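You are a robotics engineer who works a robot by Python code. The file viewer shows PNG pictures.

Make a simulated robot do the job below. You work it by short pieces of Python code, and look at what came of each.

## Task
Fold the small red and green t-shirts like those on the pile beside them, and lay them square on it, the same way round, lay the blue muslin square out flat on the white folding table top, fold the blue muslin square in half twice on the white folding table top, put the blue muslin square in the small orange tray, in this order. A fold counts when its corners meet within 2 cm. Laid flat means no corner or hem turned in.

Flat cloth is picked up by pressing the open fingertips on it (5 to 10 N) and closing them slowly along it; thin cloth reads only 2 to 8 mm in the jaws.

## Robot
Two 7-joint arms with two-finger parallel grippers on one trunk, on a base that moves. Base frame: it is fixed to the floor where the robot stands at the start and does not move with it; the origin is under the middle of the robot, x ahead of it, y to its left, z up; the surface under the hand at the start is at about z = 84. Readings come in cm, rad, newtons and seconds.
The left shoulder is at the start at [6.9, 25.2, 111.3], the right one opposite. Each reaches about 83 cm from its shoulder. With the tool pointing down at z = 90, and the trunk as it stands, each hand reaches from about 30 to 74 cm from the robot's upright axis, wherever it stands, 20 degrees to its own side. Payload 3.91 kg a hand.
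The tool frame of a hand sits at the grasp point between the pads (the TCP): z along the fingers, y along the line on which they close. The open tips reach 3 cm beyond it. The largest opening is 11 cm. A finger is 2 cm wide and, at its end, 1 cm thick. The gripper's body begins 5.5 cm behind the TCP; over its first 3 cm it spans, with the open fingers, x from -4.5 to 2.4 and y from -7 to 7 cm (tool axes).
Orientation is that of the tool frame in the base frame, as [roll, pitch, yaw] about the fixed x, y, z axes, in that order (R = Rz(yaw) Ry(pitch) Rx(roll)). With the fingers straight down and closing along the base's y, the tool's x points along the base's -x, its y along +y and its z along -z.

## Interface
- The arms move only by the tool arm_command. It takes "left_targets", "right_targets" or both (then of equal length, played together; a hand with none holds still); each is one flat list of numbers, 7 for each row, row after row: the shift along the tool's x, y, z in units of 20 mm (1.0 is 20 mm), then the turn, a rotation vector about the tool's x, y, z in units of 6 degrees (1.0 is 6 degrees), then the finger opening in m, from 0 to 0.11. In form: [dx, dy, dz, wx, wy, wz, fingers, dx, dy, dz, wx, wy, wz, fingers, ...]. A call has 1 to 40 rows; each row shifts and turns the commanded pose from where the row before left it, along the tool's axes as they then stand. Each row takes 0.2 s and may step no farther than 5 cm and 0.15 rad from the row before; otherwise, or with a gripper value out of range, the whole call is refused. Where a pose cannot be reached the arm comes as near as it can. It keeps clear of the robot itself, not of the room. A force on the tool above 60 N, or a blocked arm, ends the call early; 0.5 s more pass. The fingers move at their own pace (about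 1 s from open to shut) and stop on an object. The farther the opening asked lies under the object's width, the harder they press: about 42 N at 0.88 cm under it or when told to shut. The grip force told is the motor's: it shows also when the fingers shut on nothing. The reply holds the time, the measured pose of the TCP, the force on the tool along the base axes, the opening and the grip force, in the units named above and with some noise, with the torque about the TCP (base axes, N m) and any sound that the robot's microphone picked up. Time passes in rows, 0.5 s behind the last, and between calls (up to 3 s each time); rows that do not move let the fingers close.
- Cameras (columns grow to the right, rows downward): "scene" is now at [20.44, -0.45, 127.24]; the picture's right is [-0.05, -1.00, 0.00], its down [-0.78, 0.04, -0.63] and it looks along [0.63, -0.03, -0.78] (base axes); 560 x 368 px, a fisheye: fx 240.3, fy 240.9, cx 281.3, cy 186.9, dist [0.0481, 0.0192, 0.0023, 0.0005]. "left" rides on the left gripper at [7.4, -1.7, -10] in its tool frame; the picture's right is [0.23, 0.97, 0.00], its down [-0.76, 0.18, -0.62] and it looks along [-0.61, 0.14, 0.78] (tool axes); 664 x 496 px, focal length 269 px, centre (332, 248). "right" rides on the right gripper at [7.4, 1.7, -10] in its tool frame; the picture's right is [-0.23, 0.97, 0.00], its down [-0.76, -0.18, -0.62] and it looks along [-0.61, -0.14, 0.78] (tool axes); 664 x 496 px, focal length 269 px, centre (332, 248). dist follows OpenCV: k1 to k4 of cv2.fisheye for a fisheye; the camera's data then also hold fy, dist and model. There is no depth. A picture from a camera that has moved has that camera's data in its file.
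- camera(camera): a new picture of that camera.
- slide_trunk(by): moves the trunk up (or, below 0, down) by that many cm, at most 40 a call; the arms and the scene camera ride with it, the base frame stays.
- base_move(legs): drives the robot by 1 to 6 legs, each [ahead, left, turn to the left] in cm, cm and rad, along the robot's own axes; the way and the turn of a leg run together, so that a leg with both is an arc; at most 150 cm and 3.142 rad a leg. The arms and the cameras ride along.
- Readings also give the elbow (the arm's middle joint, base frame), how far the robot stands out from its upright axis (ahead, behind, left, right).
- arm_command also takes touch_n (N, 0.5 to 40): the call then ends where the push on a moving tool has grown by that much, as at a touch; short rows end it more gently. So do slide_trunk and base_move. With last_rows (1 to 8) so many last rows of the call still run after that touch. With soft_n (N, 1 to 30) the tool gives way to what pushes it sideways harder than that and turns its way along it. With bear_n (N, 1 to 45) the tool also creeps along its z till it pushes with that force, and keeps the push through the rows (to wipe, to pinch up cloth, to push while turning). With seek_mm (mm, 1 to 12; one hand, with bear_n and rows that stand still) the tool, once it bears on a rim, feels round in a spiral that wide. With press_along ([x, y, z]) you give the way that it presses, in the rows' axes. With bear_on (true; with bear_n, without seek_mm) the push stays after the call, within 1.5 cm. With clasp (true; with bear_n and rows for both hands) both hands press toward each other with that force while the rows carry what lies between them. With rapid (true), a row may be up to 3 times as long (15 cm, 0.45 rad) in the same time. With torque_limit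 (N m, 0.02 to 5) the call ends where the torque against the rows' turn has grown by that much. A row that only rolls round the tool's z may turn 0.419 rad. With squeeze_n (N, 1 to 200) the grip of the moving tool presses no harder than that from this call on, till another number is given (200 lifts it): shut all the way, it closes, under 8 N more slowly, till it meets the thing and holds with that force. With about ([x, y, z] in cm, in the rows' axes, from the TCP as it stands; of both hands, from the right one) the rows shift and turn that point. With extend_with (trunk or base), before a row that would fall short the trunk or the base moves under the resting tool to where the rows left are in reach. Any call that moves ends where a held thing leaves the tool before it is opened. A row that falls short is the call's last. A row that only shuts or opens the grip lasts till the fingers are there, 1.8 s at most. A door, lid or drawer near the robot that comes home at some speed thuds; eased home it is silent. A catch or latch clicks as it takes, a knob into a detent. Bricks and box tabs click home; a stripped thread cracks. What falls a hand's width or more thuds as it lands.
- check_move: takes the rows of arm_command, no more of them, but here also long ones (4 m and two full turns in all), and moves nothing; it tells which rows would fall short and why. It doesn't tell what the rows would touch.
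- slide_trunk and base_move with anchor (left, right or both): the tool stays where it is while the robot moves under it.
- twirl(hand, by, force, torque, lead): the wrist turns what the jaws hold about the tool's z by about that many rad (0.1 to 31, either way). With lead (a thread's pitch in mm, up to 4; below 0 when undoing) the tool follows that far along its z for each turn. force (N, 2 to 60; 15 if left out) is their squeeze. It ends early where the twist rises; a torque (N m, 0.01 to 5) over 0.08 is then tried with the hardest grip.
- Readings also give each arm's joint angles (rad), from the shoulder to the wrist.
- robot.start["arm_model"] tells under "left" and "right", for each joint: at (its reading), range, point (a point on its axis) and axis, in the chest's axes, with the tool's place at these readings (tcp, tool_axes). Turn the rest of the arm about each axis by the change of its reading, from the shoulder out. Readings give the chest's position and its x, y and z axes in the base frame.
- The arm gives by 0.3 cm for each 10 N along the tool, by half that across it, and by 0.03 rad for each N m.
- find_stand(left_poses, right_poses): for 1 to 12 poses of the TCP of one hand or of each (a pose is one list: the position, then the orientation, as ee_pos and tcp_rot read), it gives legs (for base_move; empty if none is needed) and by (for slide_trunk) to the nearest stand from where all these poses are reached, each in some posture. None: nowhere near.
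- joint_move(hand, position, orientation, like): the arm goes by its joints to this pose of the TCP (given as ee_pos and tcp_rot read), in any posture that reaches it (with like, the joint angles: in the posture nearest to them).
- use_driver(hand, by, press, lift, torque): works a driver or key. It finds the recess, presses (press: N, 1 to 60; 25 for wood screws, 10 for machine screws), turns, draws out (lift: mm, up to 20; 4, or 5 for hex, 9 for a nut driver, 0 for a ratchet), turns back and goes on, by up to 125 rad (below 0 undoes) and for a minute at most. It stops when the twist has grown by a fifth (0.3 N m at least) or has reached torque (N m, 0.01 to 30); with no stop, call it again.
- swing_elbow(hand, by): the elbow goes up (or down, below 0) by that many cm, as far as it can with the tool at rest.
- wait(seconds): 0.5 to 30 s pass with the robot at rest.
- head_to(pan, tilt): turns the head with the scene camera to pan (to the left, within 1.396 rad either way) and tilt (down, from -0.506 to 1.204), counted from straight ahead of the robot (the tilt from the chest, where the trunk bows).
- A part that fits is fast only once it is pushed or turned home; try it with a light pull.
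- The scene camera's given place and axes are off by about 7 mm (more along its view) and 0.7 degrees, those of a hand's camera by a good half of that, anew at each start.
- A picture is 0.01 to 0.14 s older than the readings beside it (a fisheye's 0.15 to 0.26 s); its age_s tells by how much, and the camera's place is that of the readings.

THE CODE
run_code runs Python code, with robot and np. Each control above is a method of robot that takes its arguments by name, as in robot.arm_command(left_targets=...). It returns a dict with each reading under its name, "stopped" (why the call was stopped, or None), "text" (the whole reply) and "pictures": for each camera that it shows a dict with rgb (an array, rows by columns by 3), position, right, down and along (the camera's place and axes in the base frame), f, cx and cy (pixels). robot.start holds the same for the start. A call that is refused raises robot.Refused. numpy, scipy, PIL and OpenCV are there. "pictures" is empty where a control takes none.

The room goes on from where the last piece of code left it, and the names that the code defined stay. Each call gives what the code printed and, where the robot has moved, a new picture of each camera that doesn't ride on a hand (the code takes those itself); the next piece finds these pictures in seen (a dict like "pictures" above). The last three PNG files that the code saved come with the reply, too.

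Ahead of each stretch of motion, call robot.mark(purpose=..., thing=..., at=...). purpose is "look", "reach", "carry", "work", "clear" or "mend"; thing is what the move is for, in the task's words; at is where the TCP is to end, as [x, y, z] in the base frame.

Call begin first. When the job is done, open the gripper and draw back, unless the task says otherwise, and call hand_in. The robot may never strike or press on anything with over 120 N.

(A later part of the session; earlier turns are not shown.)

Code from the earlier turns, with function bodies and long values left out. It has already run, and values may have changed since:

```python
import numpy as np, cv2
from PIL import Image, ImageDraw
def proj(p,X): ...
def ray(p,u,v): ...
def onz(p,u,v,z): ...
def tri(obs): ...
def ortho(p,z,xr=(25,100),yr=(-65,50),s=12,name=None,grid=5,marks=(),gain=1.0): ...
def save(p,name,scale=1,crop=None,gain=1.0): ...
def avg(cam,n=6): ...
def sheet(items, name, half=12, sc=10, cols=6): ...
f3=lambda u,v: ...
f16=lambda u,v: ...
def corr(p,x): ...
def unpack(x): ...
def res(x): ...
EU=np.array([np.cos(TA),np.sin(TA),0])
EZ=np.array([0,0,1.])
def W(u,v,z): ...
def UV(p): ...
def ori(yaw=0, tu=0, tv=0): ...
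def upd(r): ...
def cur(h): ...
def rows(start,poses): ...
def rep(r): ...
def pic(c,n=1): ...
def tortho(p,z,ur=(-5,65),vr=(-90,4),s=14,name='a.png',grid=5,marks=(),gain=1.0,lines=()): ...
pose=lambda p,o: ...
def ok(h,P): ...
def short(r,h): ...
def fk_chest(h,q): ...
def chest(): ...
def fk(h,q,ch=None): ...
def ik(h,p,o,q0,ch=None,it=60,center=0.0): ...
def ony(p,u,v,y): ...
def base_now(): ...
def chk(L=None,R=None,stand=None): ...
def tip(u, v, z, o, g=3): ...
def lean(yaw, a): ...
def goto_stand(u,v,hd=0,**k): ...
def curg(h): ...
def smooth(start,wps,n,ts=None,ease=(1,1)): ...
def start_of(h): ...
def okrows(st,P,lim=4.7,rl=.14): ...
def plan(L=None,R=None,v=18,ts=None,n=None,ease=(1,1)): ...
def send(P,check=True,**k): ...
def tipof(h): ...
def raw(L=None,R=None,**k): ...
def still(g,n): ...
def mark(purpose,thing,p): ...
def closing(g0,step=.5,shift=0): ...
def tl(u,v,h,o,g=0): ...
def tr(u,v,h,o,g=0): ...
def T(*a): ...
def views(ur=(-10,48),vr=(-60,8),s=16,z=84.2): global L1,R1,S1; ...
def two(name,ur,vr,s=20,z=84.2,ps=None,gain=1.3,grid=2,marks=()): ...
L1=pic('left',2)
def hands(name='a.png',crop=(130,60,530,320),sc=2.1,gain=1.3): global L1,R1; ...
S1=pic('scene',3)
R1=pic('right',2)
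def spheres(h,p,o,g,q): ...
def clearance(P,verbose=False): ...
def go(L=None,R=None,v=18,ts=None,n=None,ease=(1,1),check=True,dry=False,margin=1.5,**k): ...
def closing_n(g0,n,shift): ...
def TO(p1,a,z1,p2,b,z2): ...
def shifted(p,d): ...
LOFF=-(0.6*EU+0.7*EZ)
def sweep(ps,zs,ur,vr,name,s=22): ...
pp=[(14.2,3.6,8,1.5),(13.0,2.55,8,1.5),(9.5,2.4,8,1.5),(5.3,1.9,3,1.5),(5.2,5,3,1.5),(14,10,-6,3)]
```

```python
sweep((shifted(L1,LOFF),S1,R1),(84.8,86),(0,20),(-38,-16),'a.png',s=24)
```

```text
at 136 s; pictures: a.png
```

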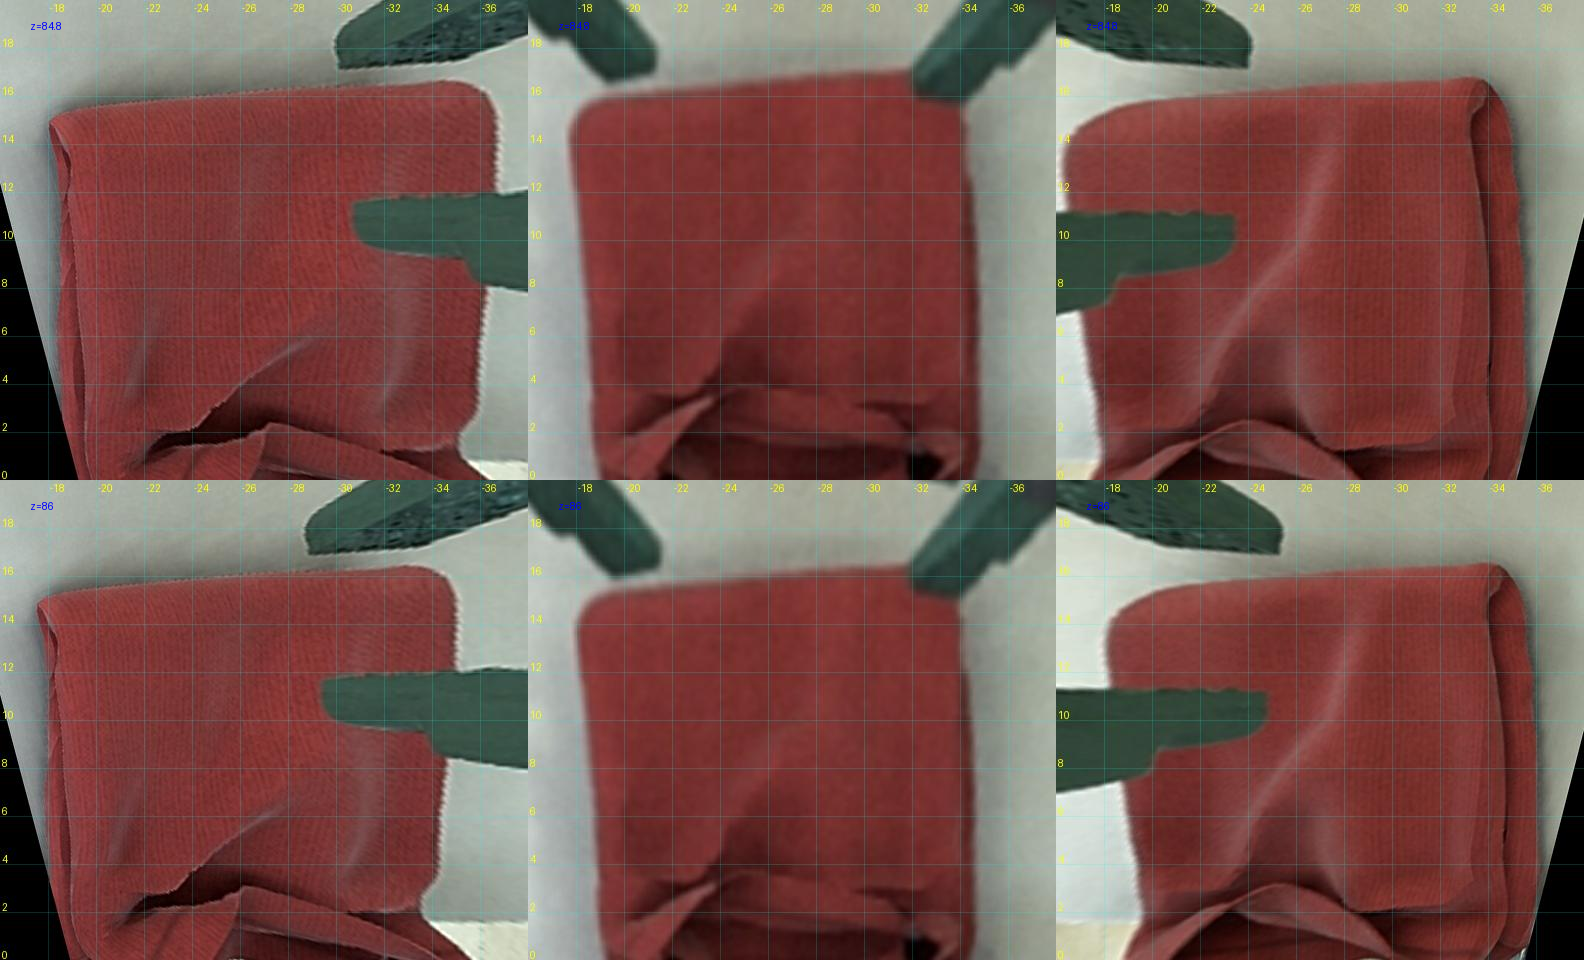

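```python
oR=ori(94,-20,0)
mark('reach','red t-shirt',tr(14.5,-26.3,1.2,oR))
go(R=[tr(15.6,-28,6.5,ori(93,-16,6),5),tr(14.8,-26.3,2.0,oR,5)],L=[tl(13,-12,12,ori(-85,2,-25),3),tl(12,-9,12,ori(-85,5,-25),3)],ts=[3,4.5],v=16)
r=raw(R=still(5,6),bear_n=5)
R1=pic('right',2);save(R1,'b.png',3,crop=(130,40,560,320),gain=1.4)
```

```text
clear min 9.1 at row 1/7, end 12.0; body over table 7.6
t=137.3 stop=None
 l pos [41.96 31.67 99.24] uv [11.76 -7.75] F [ 0.6 -0.5 -0.5] open 2.90 grip 0 elbow [ 24.18  65.91 113.3 ]
 r pos [47.32 13.41 88.55] uv [ 15.81 -26.35] F [ 0.2 -0.5  0. ] open 5.12 grip 0 elbow [ 46.99 -15.99 103.4 ]
 base [6.11, 9.45, 0.071] chest [10.99, 10.0, 112.22]
 rows 7
t=138.7 stop=None
 l pos [41.96 31.63 99.24] uv [11.76 -7.79] F [ 0.3 -0.7 -0.5] open 2.90 grip 0 elbow [ 24.19  65.91 113.39]
 r pos [47.06 13.43 87.85] uv [ 15.55 -26.31] F [1.4 0.2 6.6] open 5.12 grip 0 elbow [ 46.88 -16.1  103.01]
 base [6.12, 9.45, 0.071] chest [10.97, 9.98, 112.23]
 tips [12.01 -9.05 96.53] [ 14.53 -26.32  85.03]
at 139 s; pictures: scene, b.png
```

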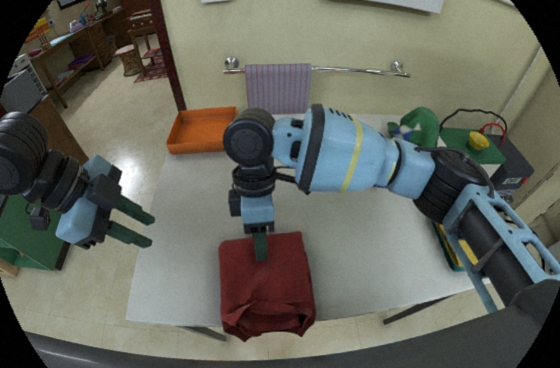

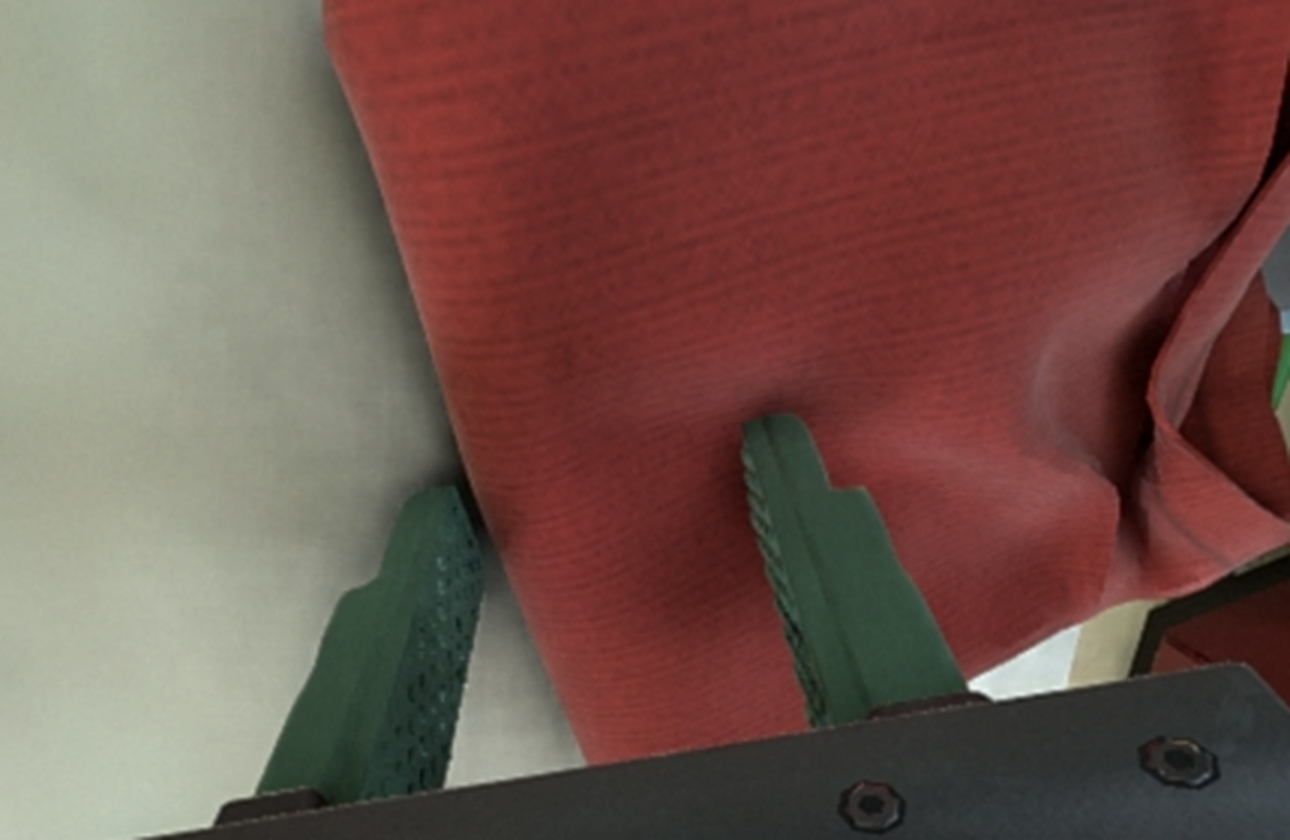

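```python
def scoop(g0,n,dy,dz):
    gs=list(np.linspace(g0,0.7,n)[1:])+[0];out=[];g=g0
    for g2 in gs:
        f=(g-g2)/g0;out.append([0,dy*f/2,dz*f/2,0,0,0,g2/100]);g=g2
    return out+still(0,2)
r=raw(R=scoop(5.12,9,-1.5,.35),bear_n=5)
R1=pic('right',2);save(R1,'b.png',3,crop=(130,40,560,320),gain=1.4)
L1=pic('left',2);save(L1,'c.png',3,crop=(130,100,560,320),gain=1.4)
```

```text
t=144.4 stop=None
 l pos [41.91 31.63 99.26] uv [11.71 -7.79] F [ 0.4 -0.7 -0.3] open 2.90 grip 0 elbow [ 24.19  65.92 113.31]
 r pos [48.03 13.53 87.05] uv [ 16.53 -26.28] F [-5.1 -1.7  8.5] open 0.35 grip 42 elbow [ 46.79 -15.71 102.7 ]
 base [6.11, 9.45, 0.071] chest [10.92, 9.98, 112.23]
 tips [11.96 -9.04 96.54] [ 15.48 -26.29  84.24]
at 144 s; pictures: scene, b.png, c.png
```

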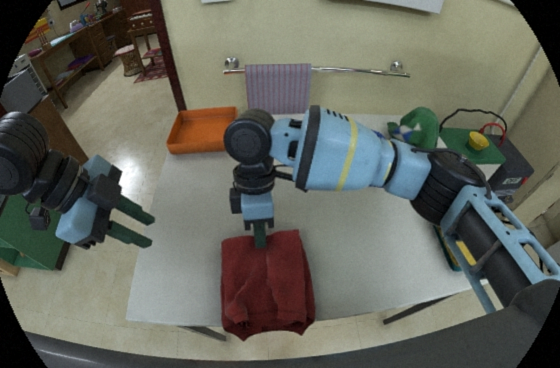

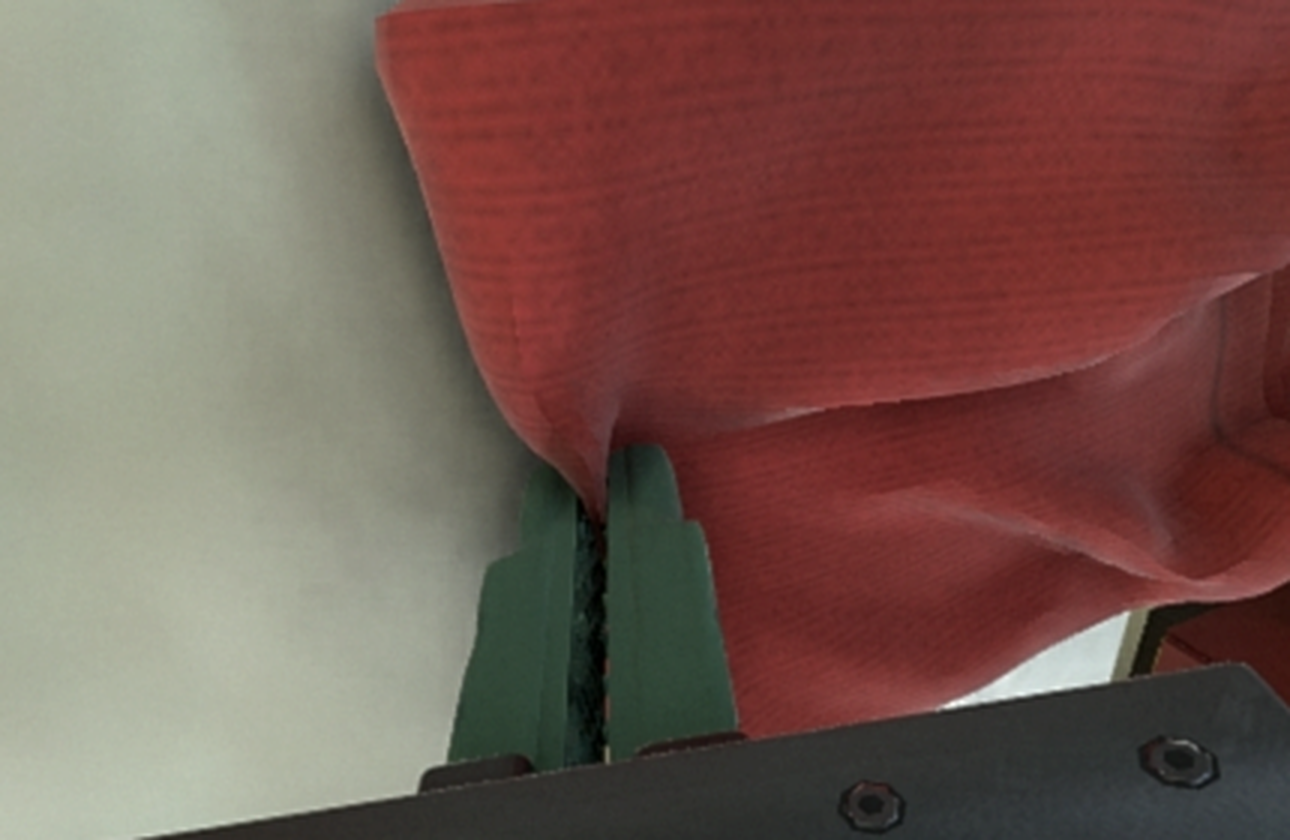

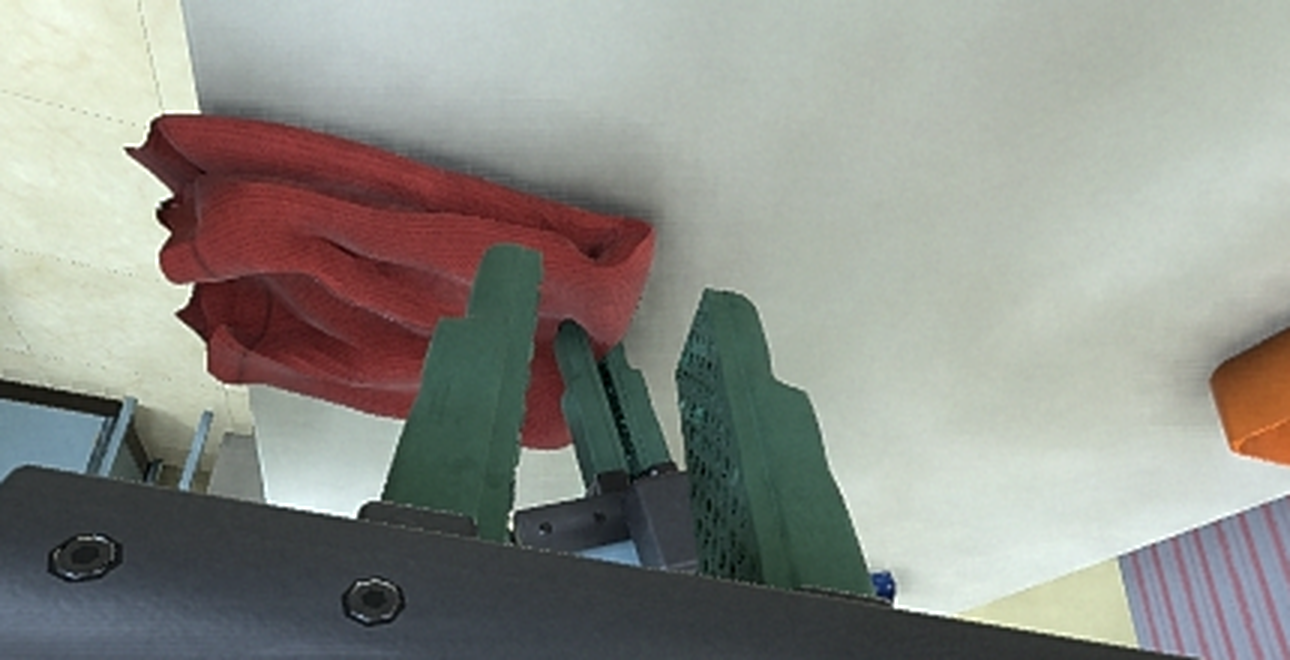

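```python
mark('work','red t-shirt',tr(26,-27,1.6,ori(90,-20,8)))
go(R=[tr(17,-26.4,1.5,ori(93,-20,1)),tr(26,-27,1.6,ori(90,-20,10))],v=10)
views(ur=(2,32),vr=(-42,-12),s=30,z=85.3)
save(L1,'c.png',3.5,crop=(200,60,620,320),gain=1.4)
save(R1,'b.png',2.5,crop=(200,0,664,320),gain=1.4)
```

```text
clear min 12.1 at row 1/8, end 17.5; body over table 6.5
t=146.5 stop=None
 l pos [41.98 31.64 99.24] uv [11.78 -7.79] F [ 0.3 -0.9 -0.4] open 2.90 grip 0 elbow [ 24.19  65.92 113.31]
 r pos [58.86 13.08 87.99] uv [ 27.3 -27.5] F [-0.4  0.  -0.1] open 0.35 grip 42 elbow [ 47.09 -14.4  103.72]
 base [6.11, 9.45, 0.071] chest [10.99, 10.02, 112.21]
 rows 8
at 147 s; pictures: scene, a.png, c.png, b.png
```

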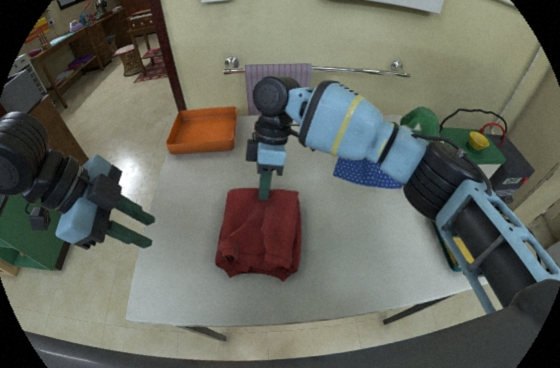

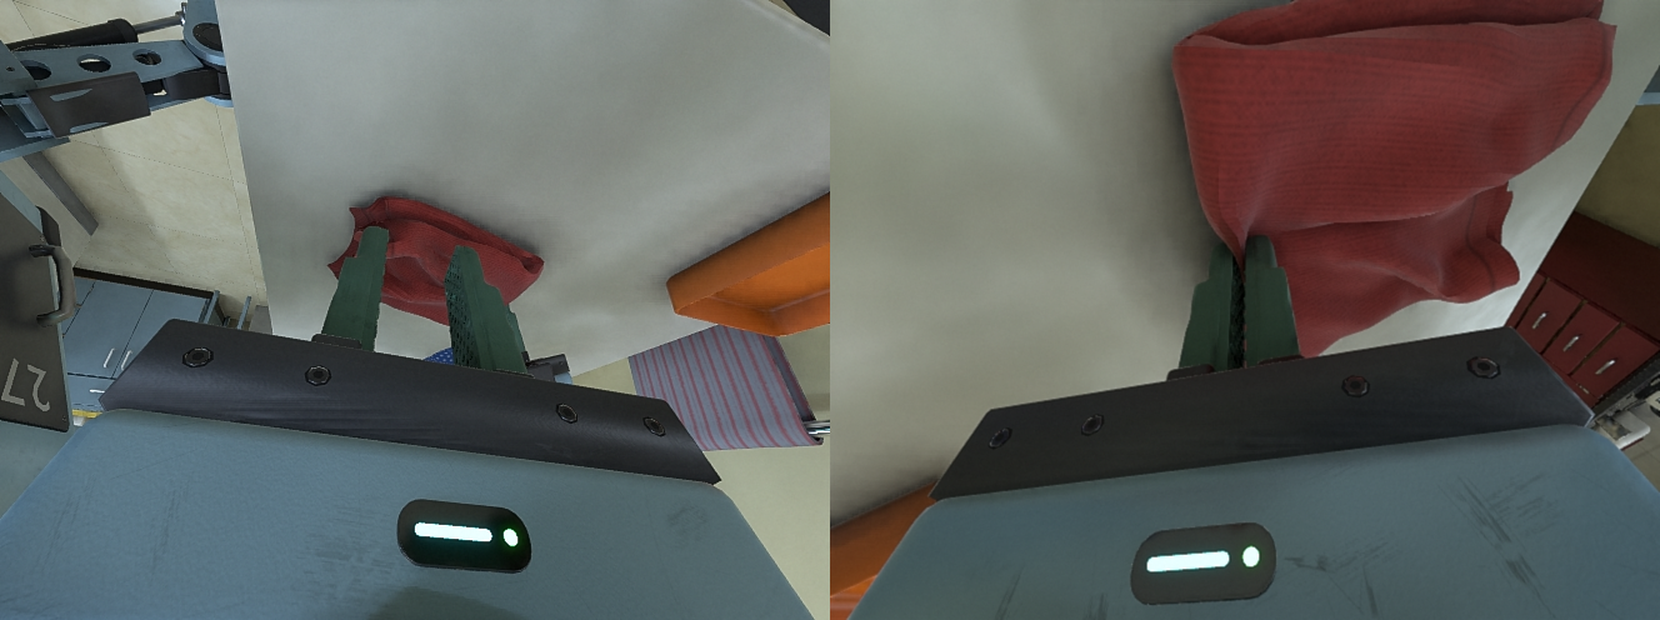

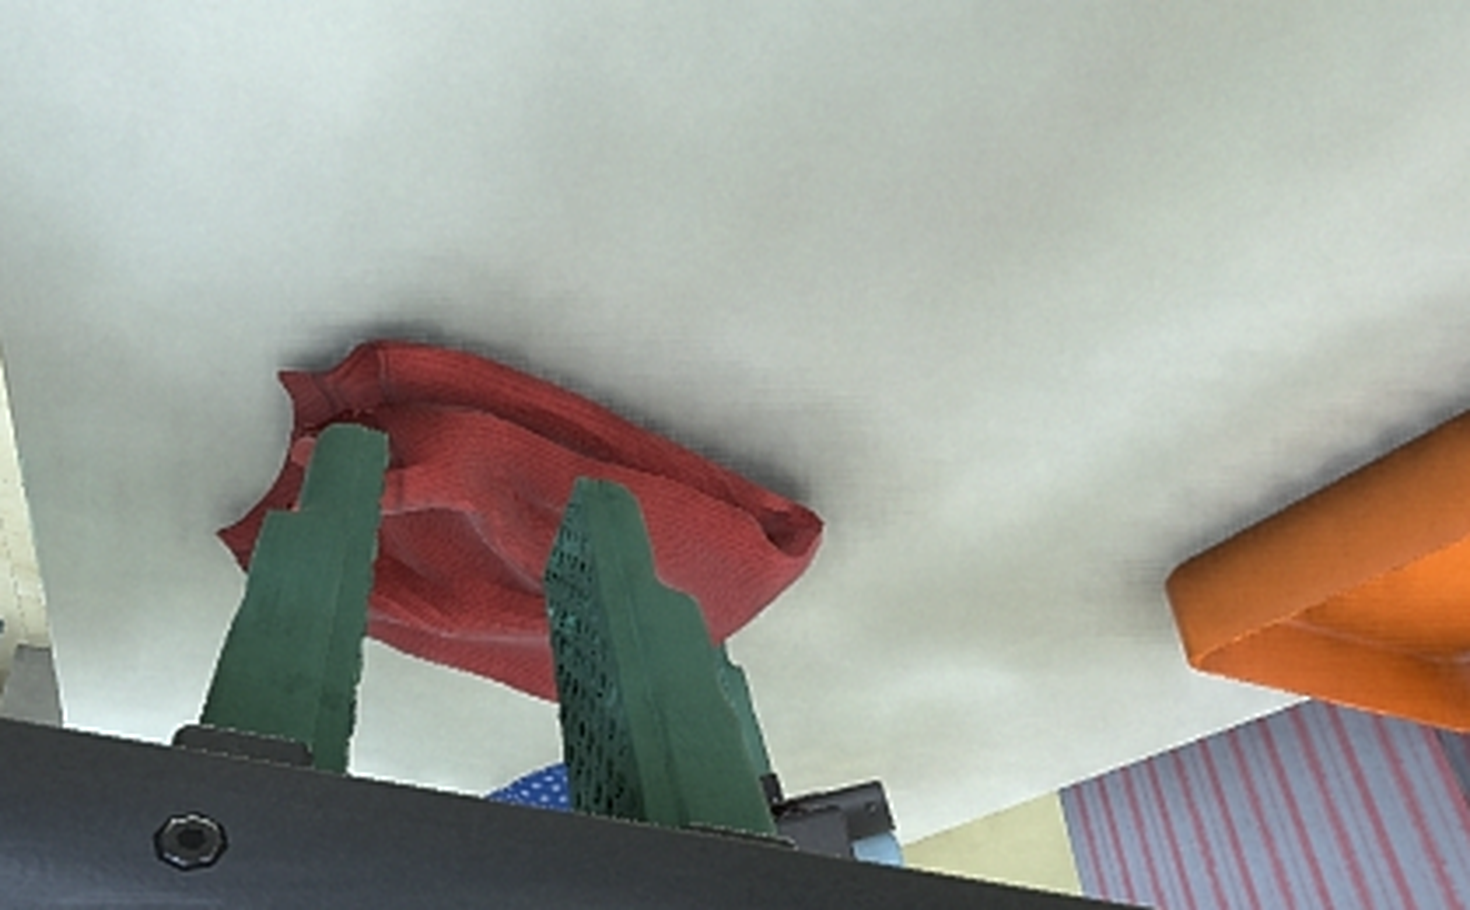

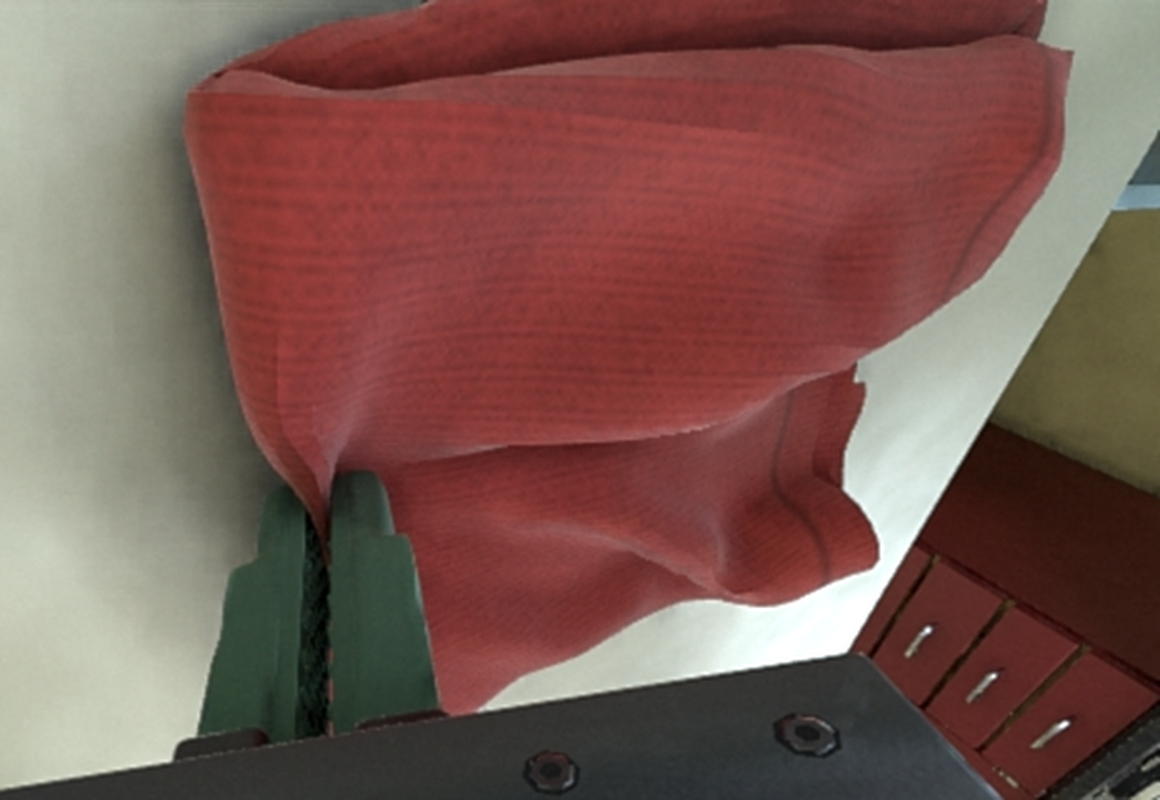

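```python
S1=pic('scene',10)
tortho(S1,85.3,ur=(4,32),vr=(-40,-12),s=34,name='d.png',gain=1.9,grid=2)
print(tipof('right'))
```

```text
[ 26.29 -26.99  85.21]
at 147 s; pictures: d.png
```

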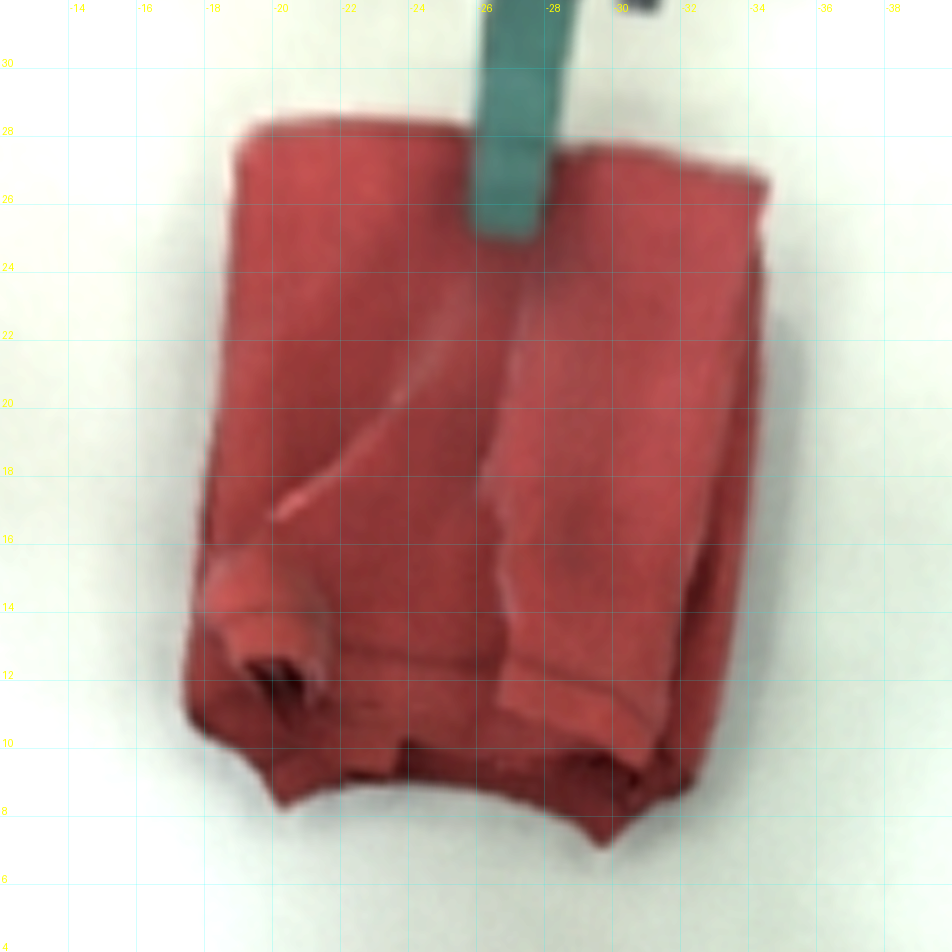

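```python
oL=ori(-97,6,-20)
mark('work','red t-shirt',tl(12,-19.5,1,oL))
go(L=[tl(14,-16.5,7,oL,1.2),tl(14.7,-19.6,4.2,oL,0.8),tl(14.5,-20,2.4,oL,0.8),tl(13.6,-19.9,1.4,oL,0.8),tl(11.6,-19.5,1.1,oL,0.8),tl(11.3,-19,4,oL,0.8),tl(12,-8,13,ori(-92,4,-20),3)],ts=[3,5,6.5,8,11,12.5,17],v=20)
views(ur=(2,32),vr=(-42,-12),s=30,z=85.3)
S1=pic('scene',10);tortho(S1,85.3,ur=(4,32),vr=(-40,-12),s=34,name='d.png',gain=1.9,grid=2)
```

```text
clear min 5.6 at row 7/17, end 18.2; body over table 6.9
t=150.6 stop=None
 l pos [ 41.95  32.46 100.33] uv [11.81 -6.97] F [ 0.2 -0.8 -0.5] open 3.05 grip 0 elbow [ 24.81  65.5  114.21]
 r pos [58.82 13.06 87.98] uv [ 27.26 -27.51] F [-0.4 -0.1  0.1] open 0.35 grip 42 elbow [ 47.11 -14.39 103.79]
 base [6.12, 9.45, 0.071] chest [10.97, 9.98, 112.32]
 rows 17
at 151 s; pictures: scene, a.png, d.png
```

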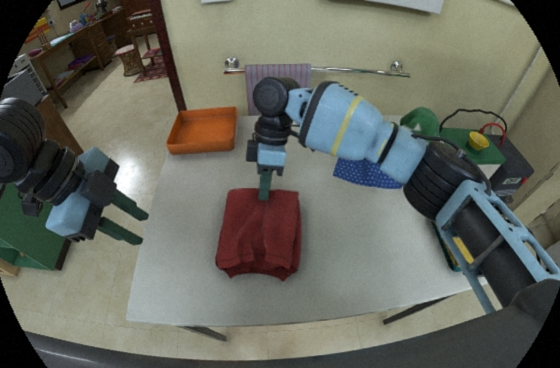

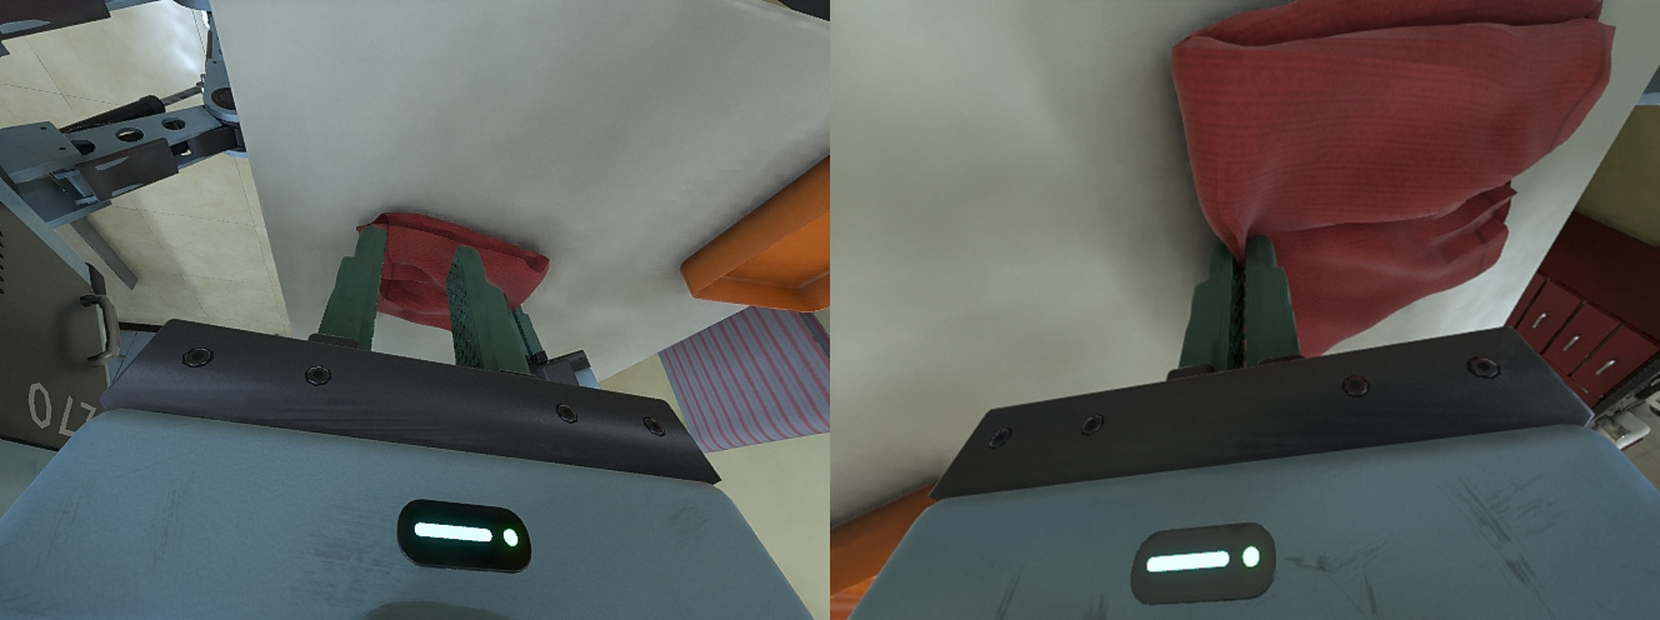

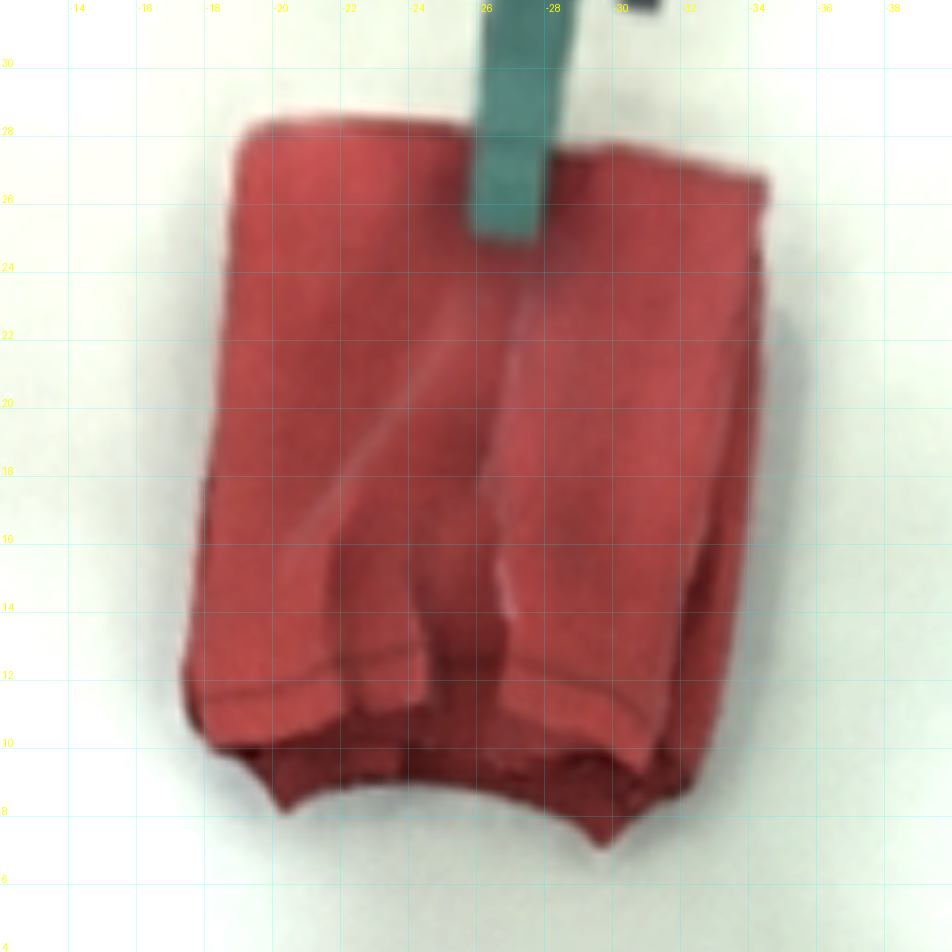

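```python
mark('carry','red t-shirt',tr(6,-72,5,ori(90,35,0)))
go(R=[tr(25.3,-27,5,ori(90,-20,8)),tr(22,-27.5,13,ori(90,-14,5)),tr(20,-29,20,ori(90,-5,2)),tr(24,-35,26,ori(90,0,0))],v=13)
S1=pic('scene',3);save(S1,'c.png',2.5)
L1=pic('left',2);R1=pic('right',2);Image.fromarray(np.hstack([L1['rgb'],R1['rgb']])).resize((1660,620),Image.LANCZOS).save('a.png')
```

```text
clear min 14.8 at row 7/14, end 23.7; body over table 7.7
t=153.9 stop=None
 l pos [ 41.95  32.45 100.3 ] uv [11.8  -6.98] F [ 0.3 -0.7 -0.3] open 3.05 grip 0 elbow [ 24.9   65.5  114.11]
 r pos [ 56.09   5.24 112.81] uv [ 23.98 -35.12] F [-0.1 -0.2 -0.6] open 0.35 grip 42 elbow [ 44.6  -22.28 123.99]
 base [6.12, 9.45, 0.071] chest [11.0, 10.0, 112.25]
 rows 14
at 155 s; pictures: scene, c.png, a.png
```

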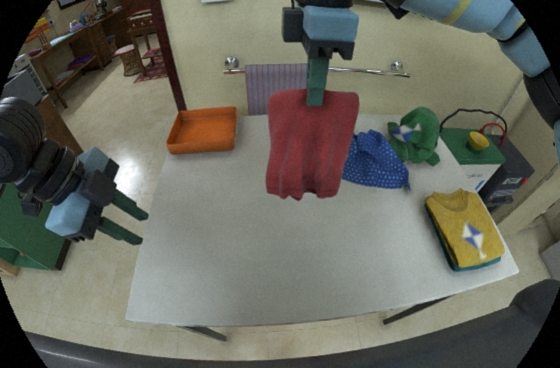

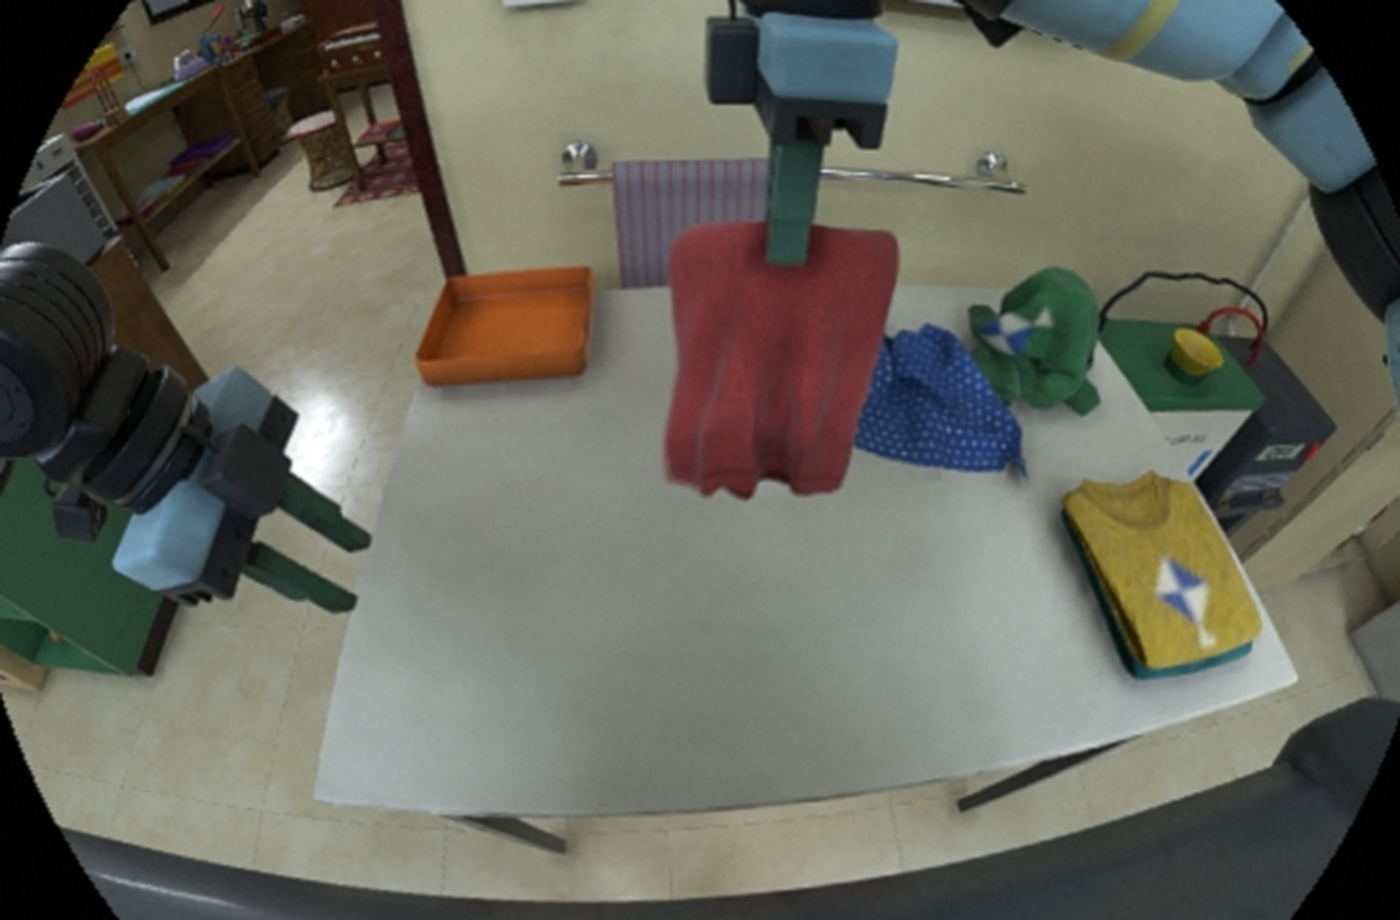

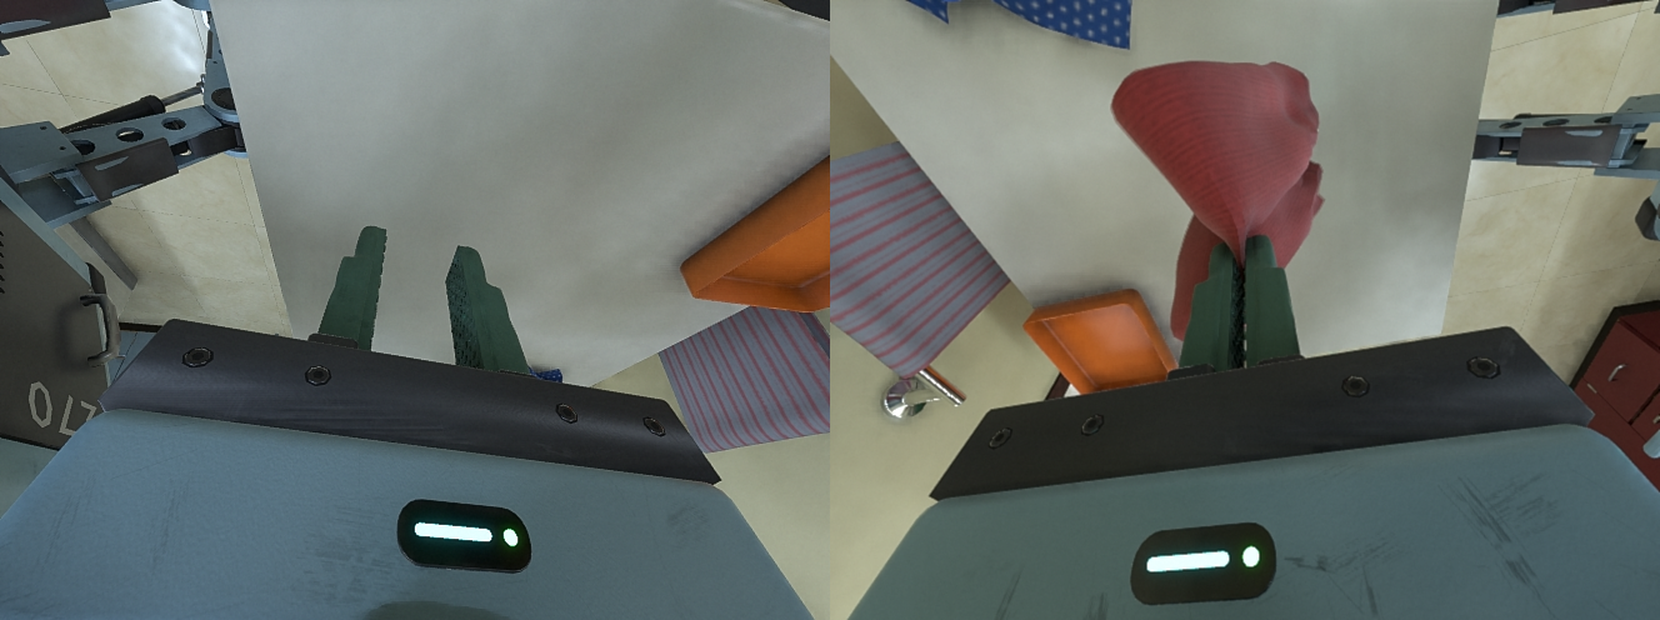

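```python
goto_stand(-40,-58)
go(R=[tr(23.5,-72,26,ori(90,30,0))],v=12)
S1=pic('scene',6);save(S1,'c.png',5,crop=(230,40,490,260),gain=1.2)
L1=pic('left',2);R1=pic('right',2);Image.fromarray(np.hstack([L1['rgb'],R1['rgb']])).resize((1660,620),Image.LANCZOS).save('a.png')
two('b.png',(0,32),(-88,-58),s=24,ps=(S1,R1),z=87.2)
```

```text
t=160.4 stop=None
 l pos [ 29.88   1.38 100.26] uv [ -2.44 -37.11] F [ 0.4 -0.7 -0.2] open 3.05 grip 0 elbow [ 12.7   34.41 114.12]
 r pos [ 44.07 -25.77 112.75] uv [  9.79 -65.2 ] F [-0.3  0.1 -0.8] open 0.35 grip 42 elbow [ 32.51 -53.41 123.99]
 base [-5.91, -21.67, 0.068] chest [-1.05, -21.11, 112.25]
stand [-39.78 -57.56] -0.17388699311040226
clear min 24.1 at row 1/8, end 30.9; body over table 20.5
t=162.7 stop=None
 l pos [ 29.83   1.31 100.32] uv [ -2.49 -37.18] F [ 0.3 -0.6 -0.4] open 3.05 grip 0 elbow [ 12.7   34.28 114.21]
 r pos [ 56.7  -31.77 112.43] uv [ 21.96 -72.08] F [-0.4 -0.3 -0.4] open 0.35 grip 42 elbow [ 31.51 -58.31 122.49]
 base [-5.92, -21.7, 0.068] chest [-1.1, -21.18, 112.29]
 rows 8
at 164 s; pictures: scene, c.png, a.png, b.png
```

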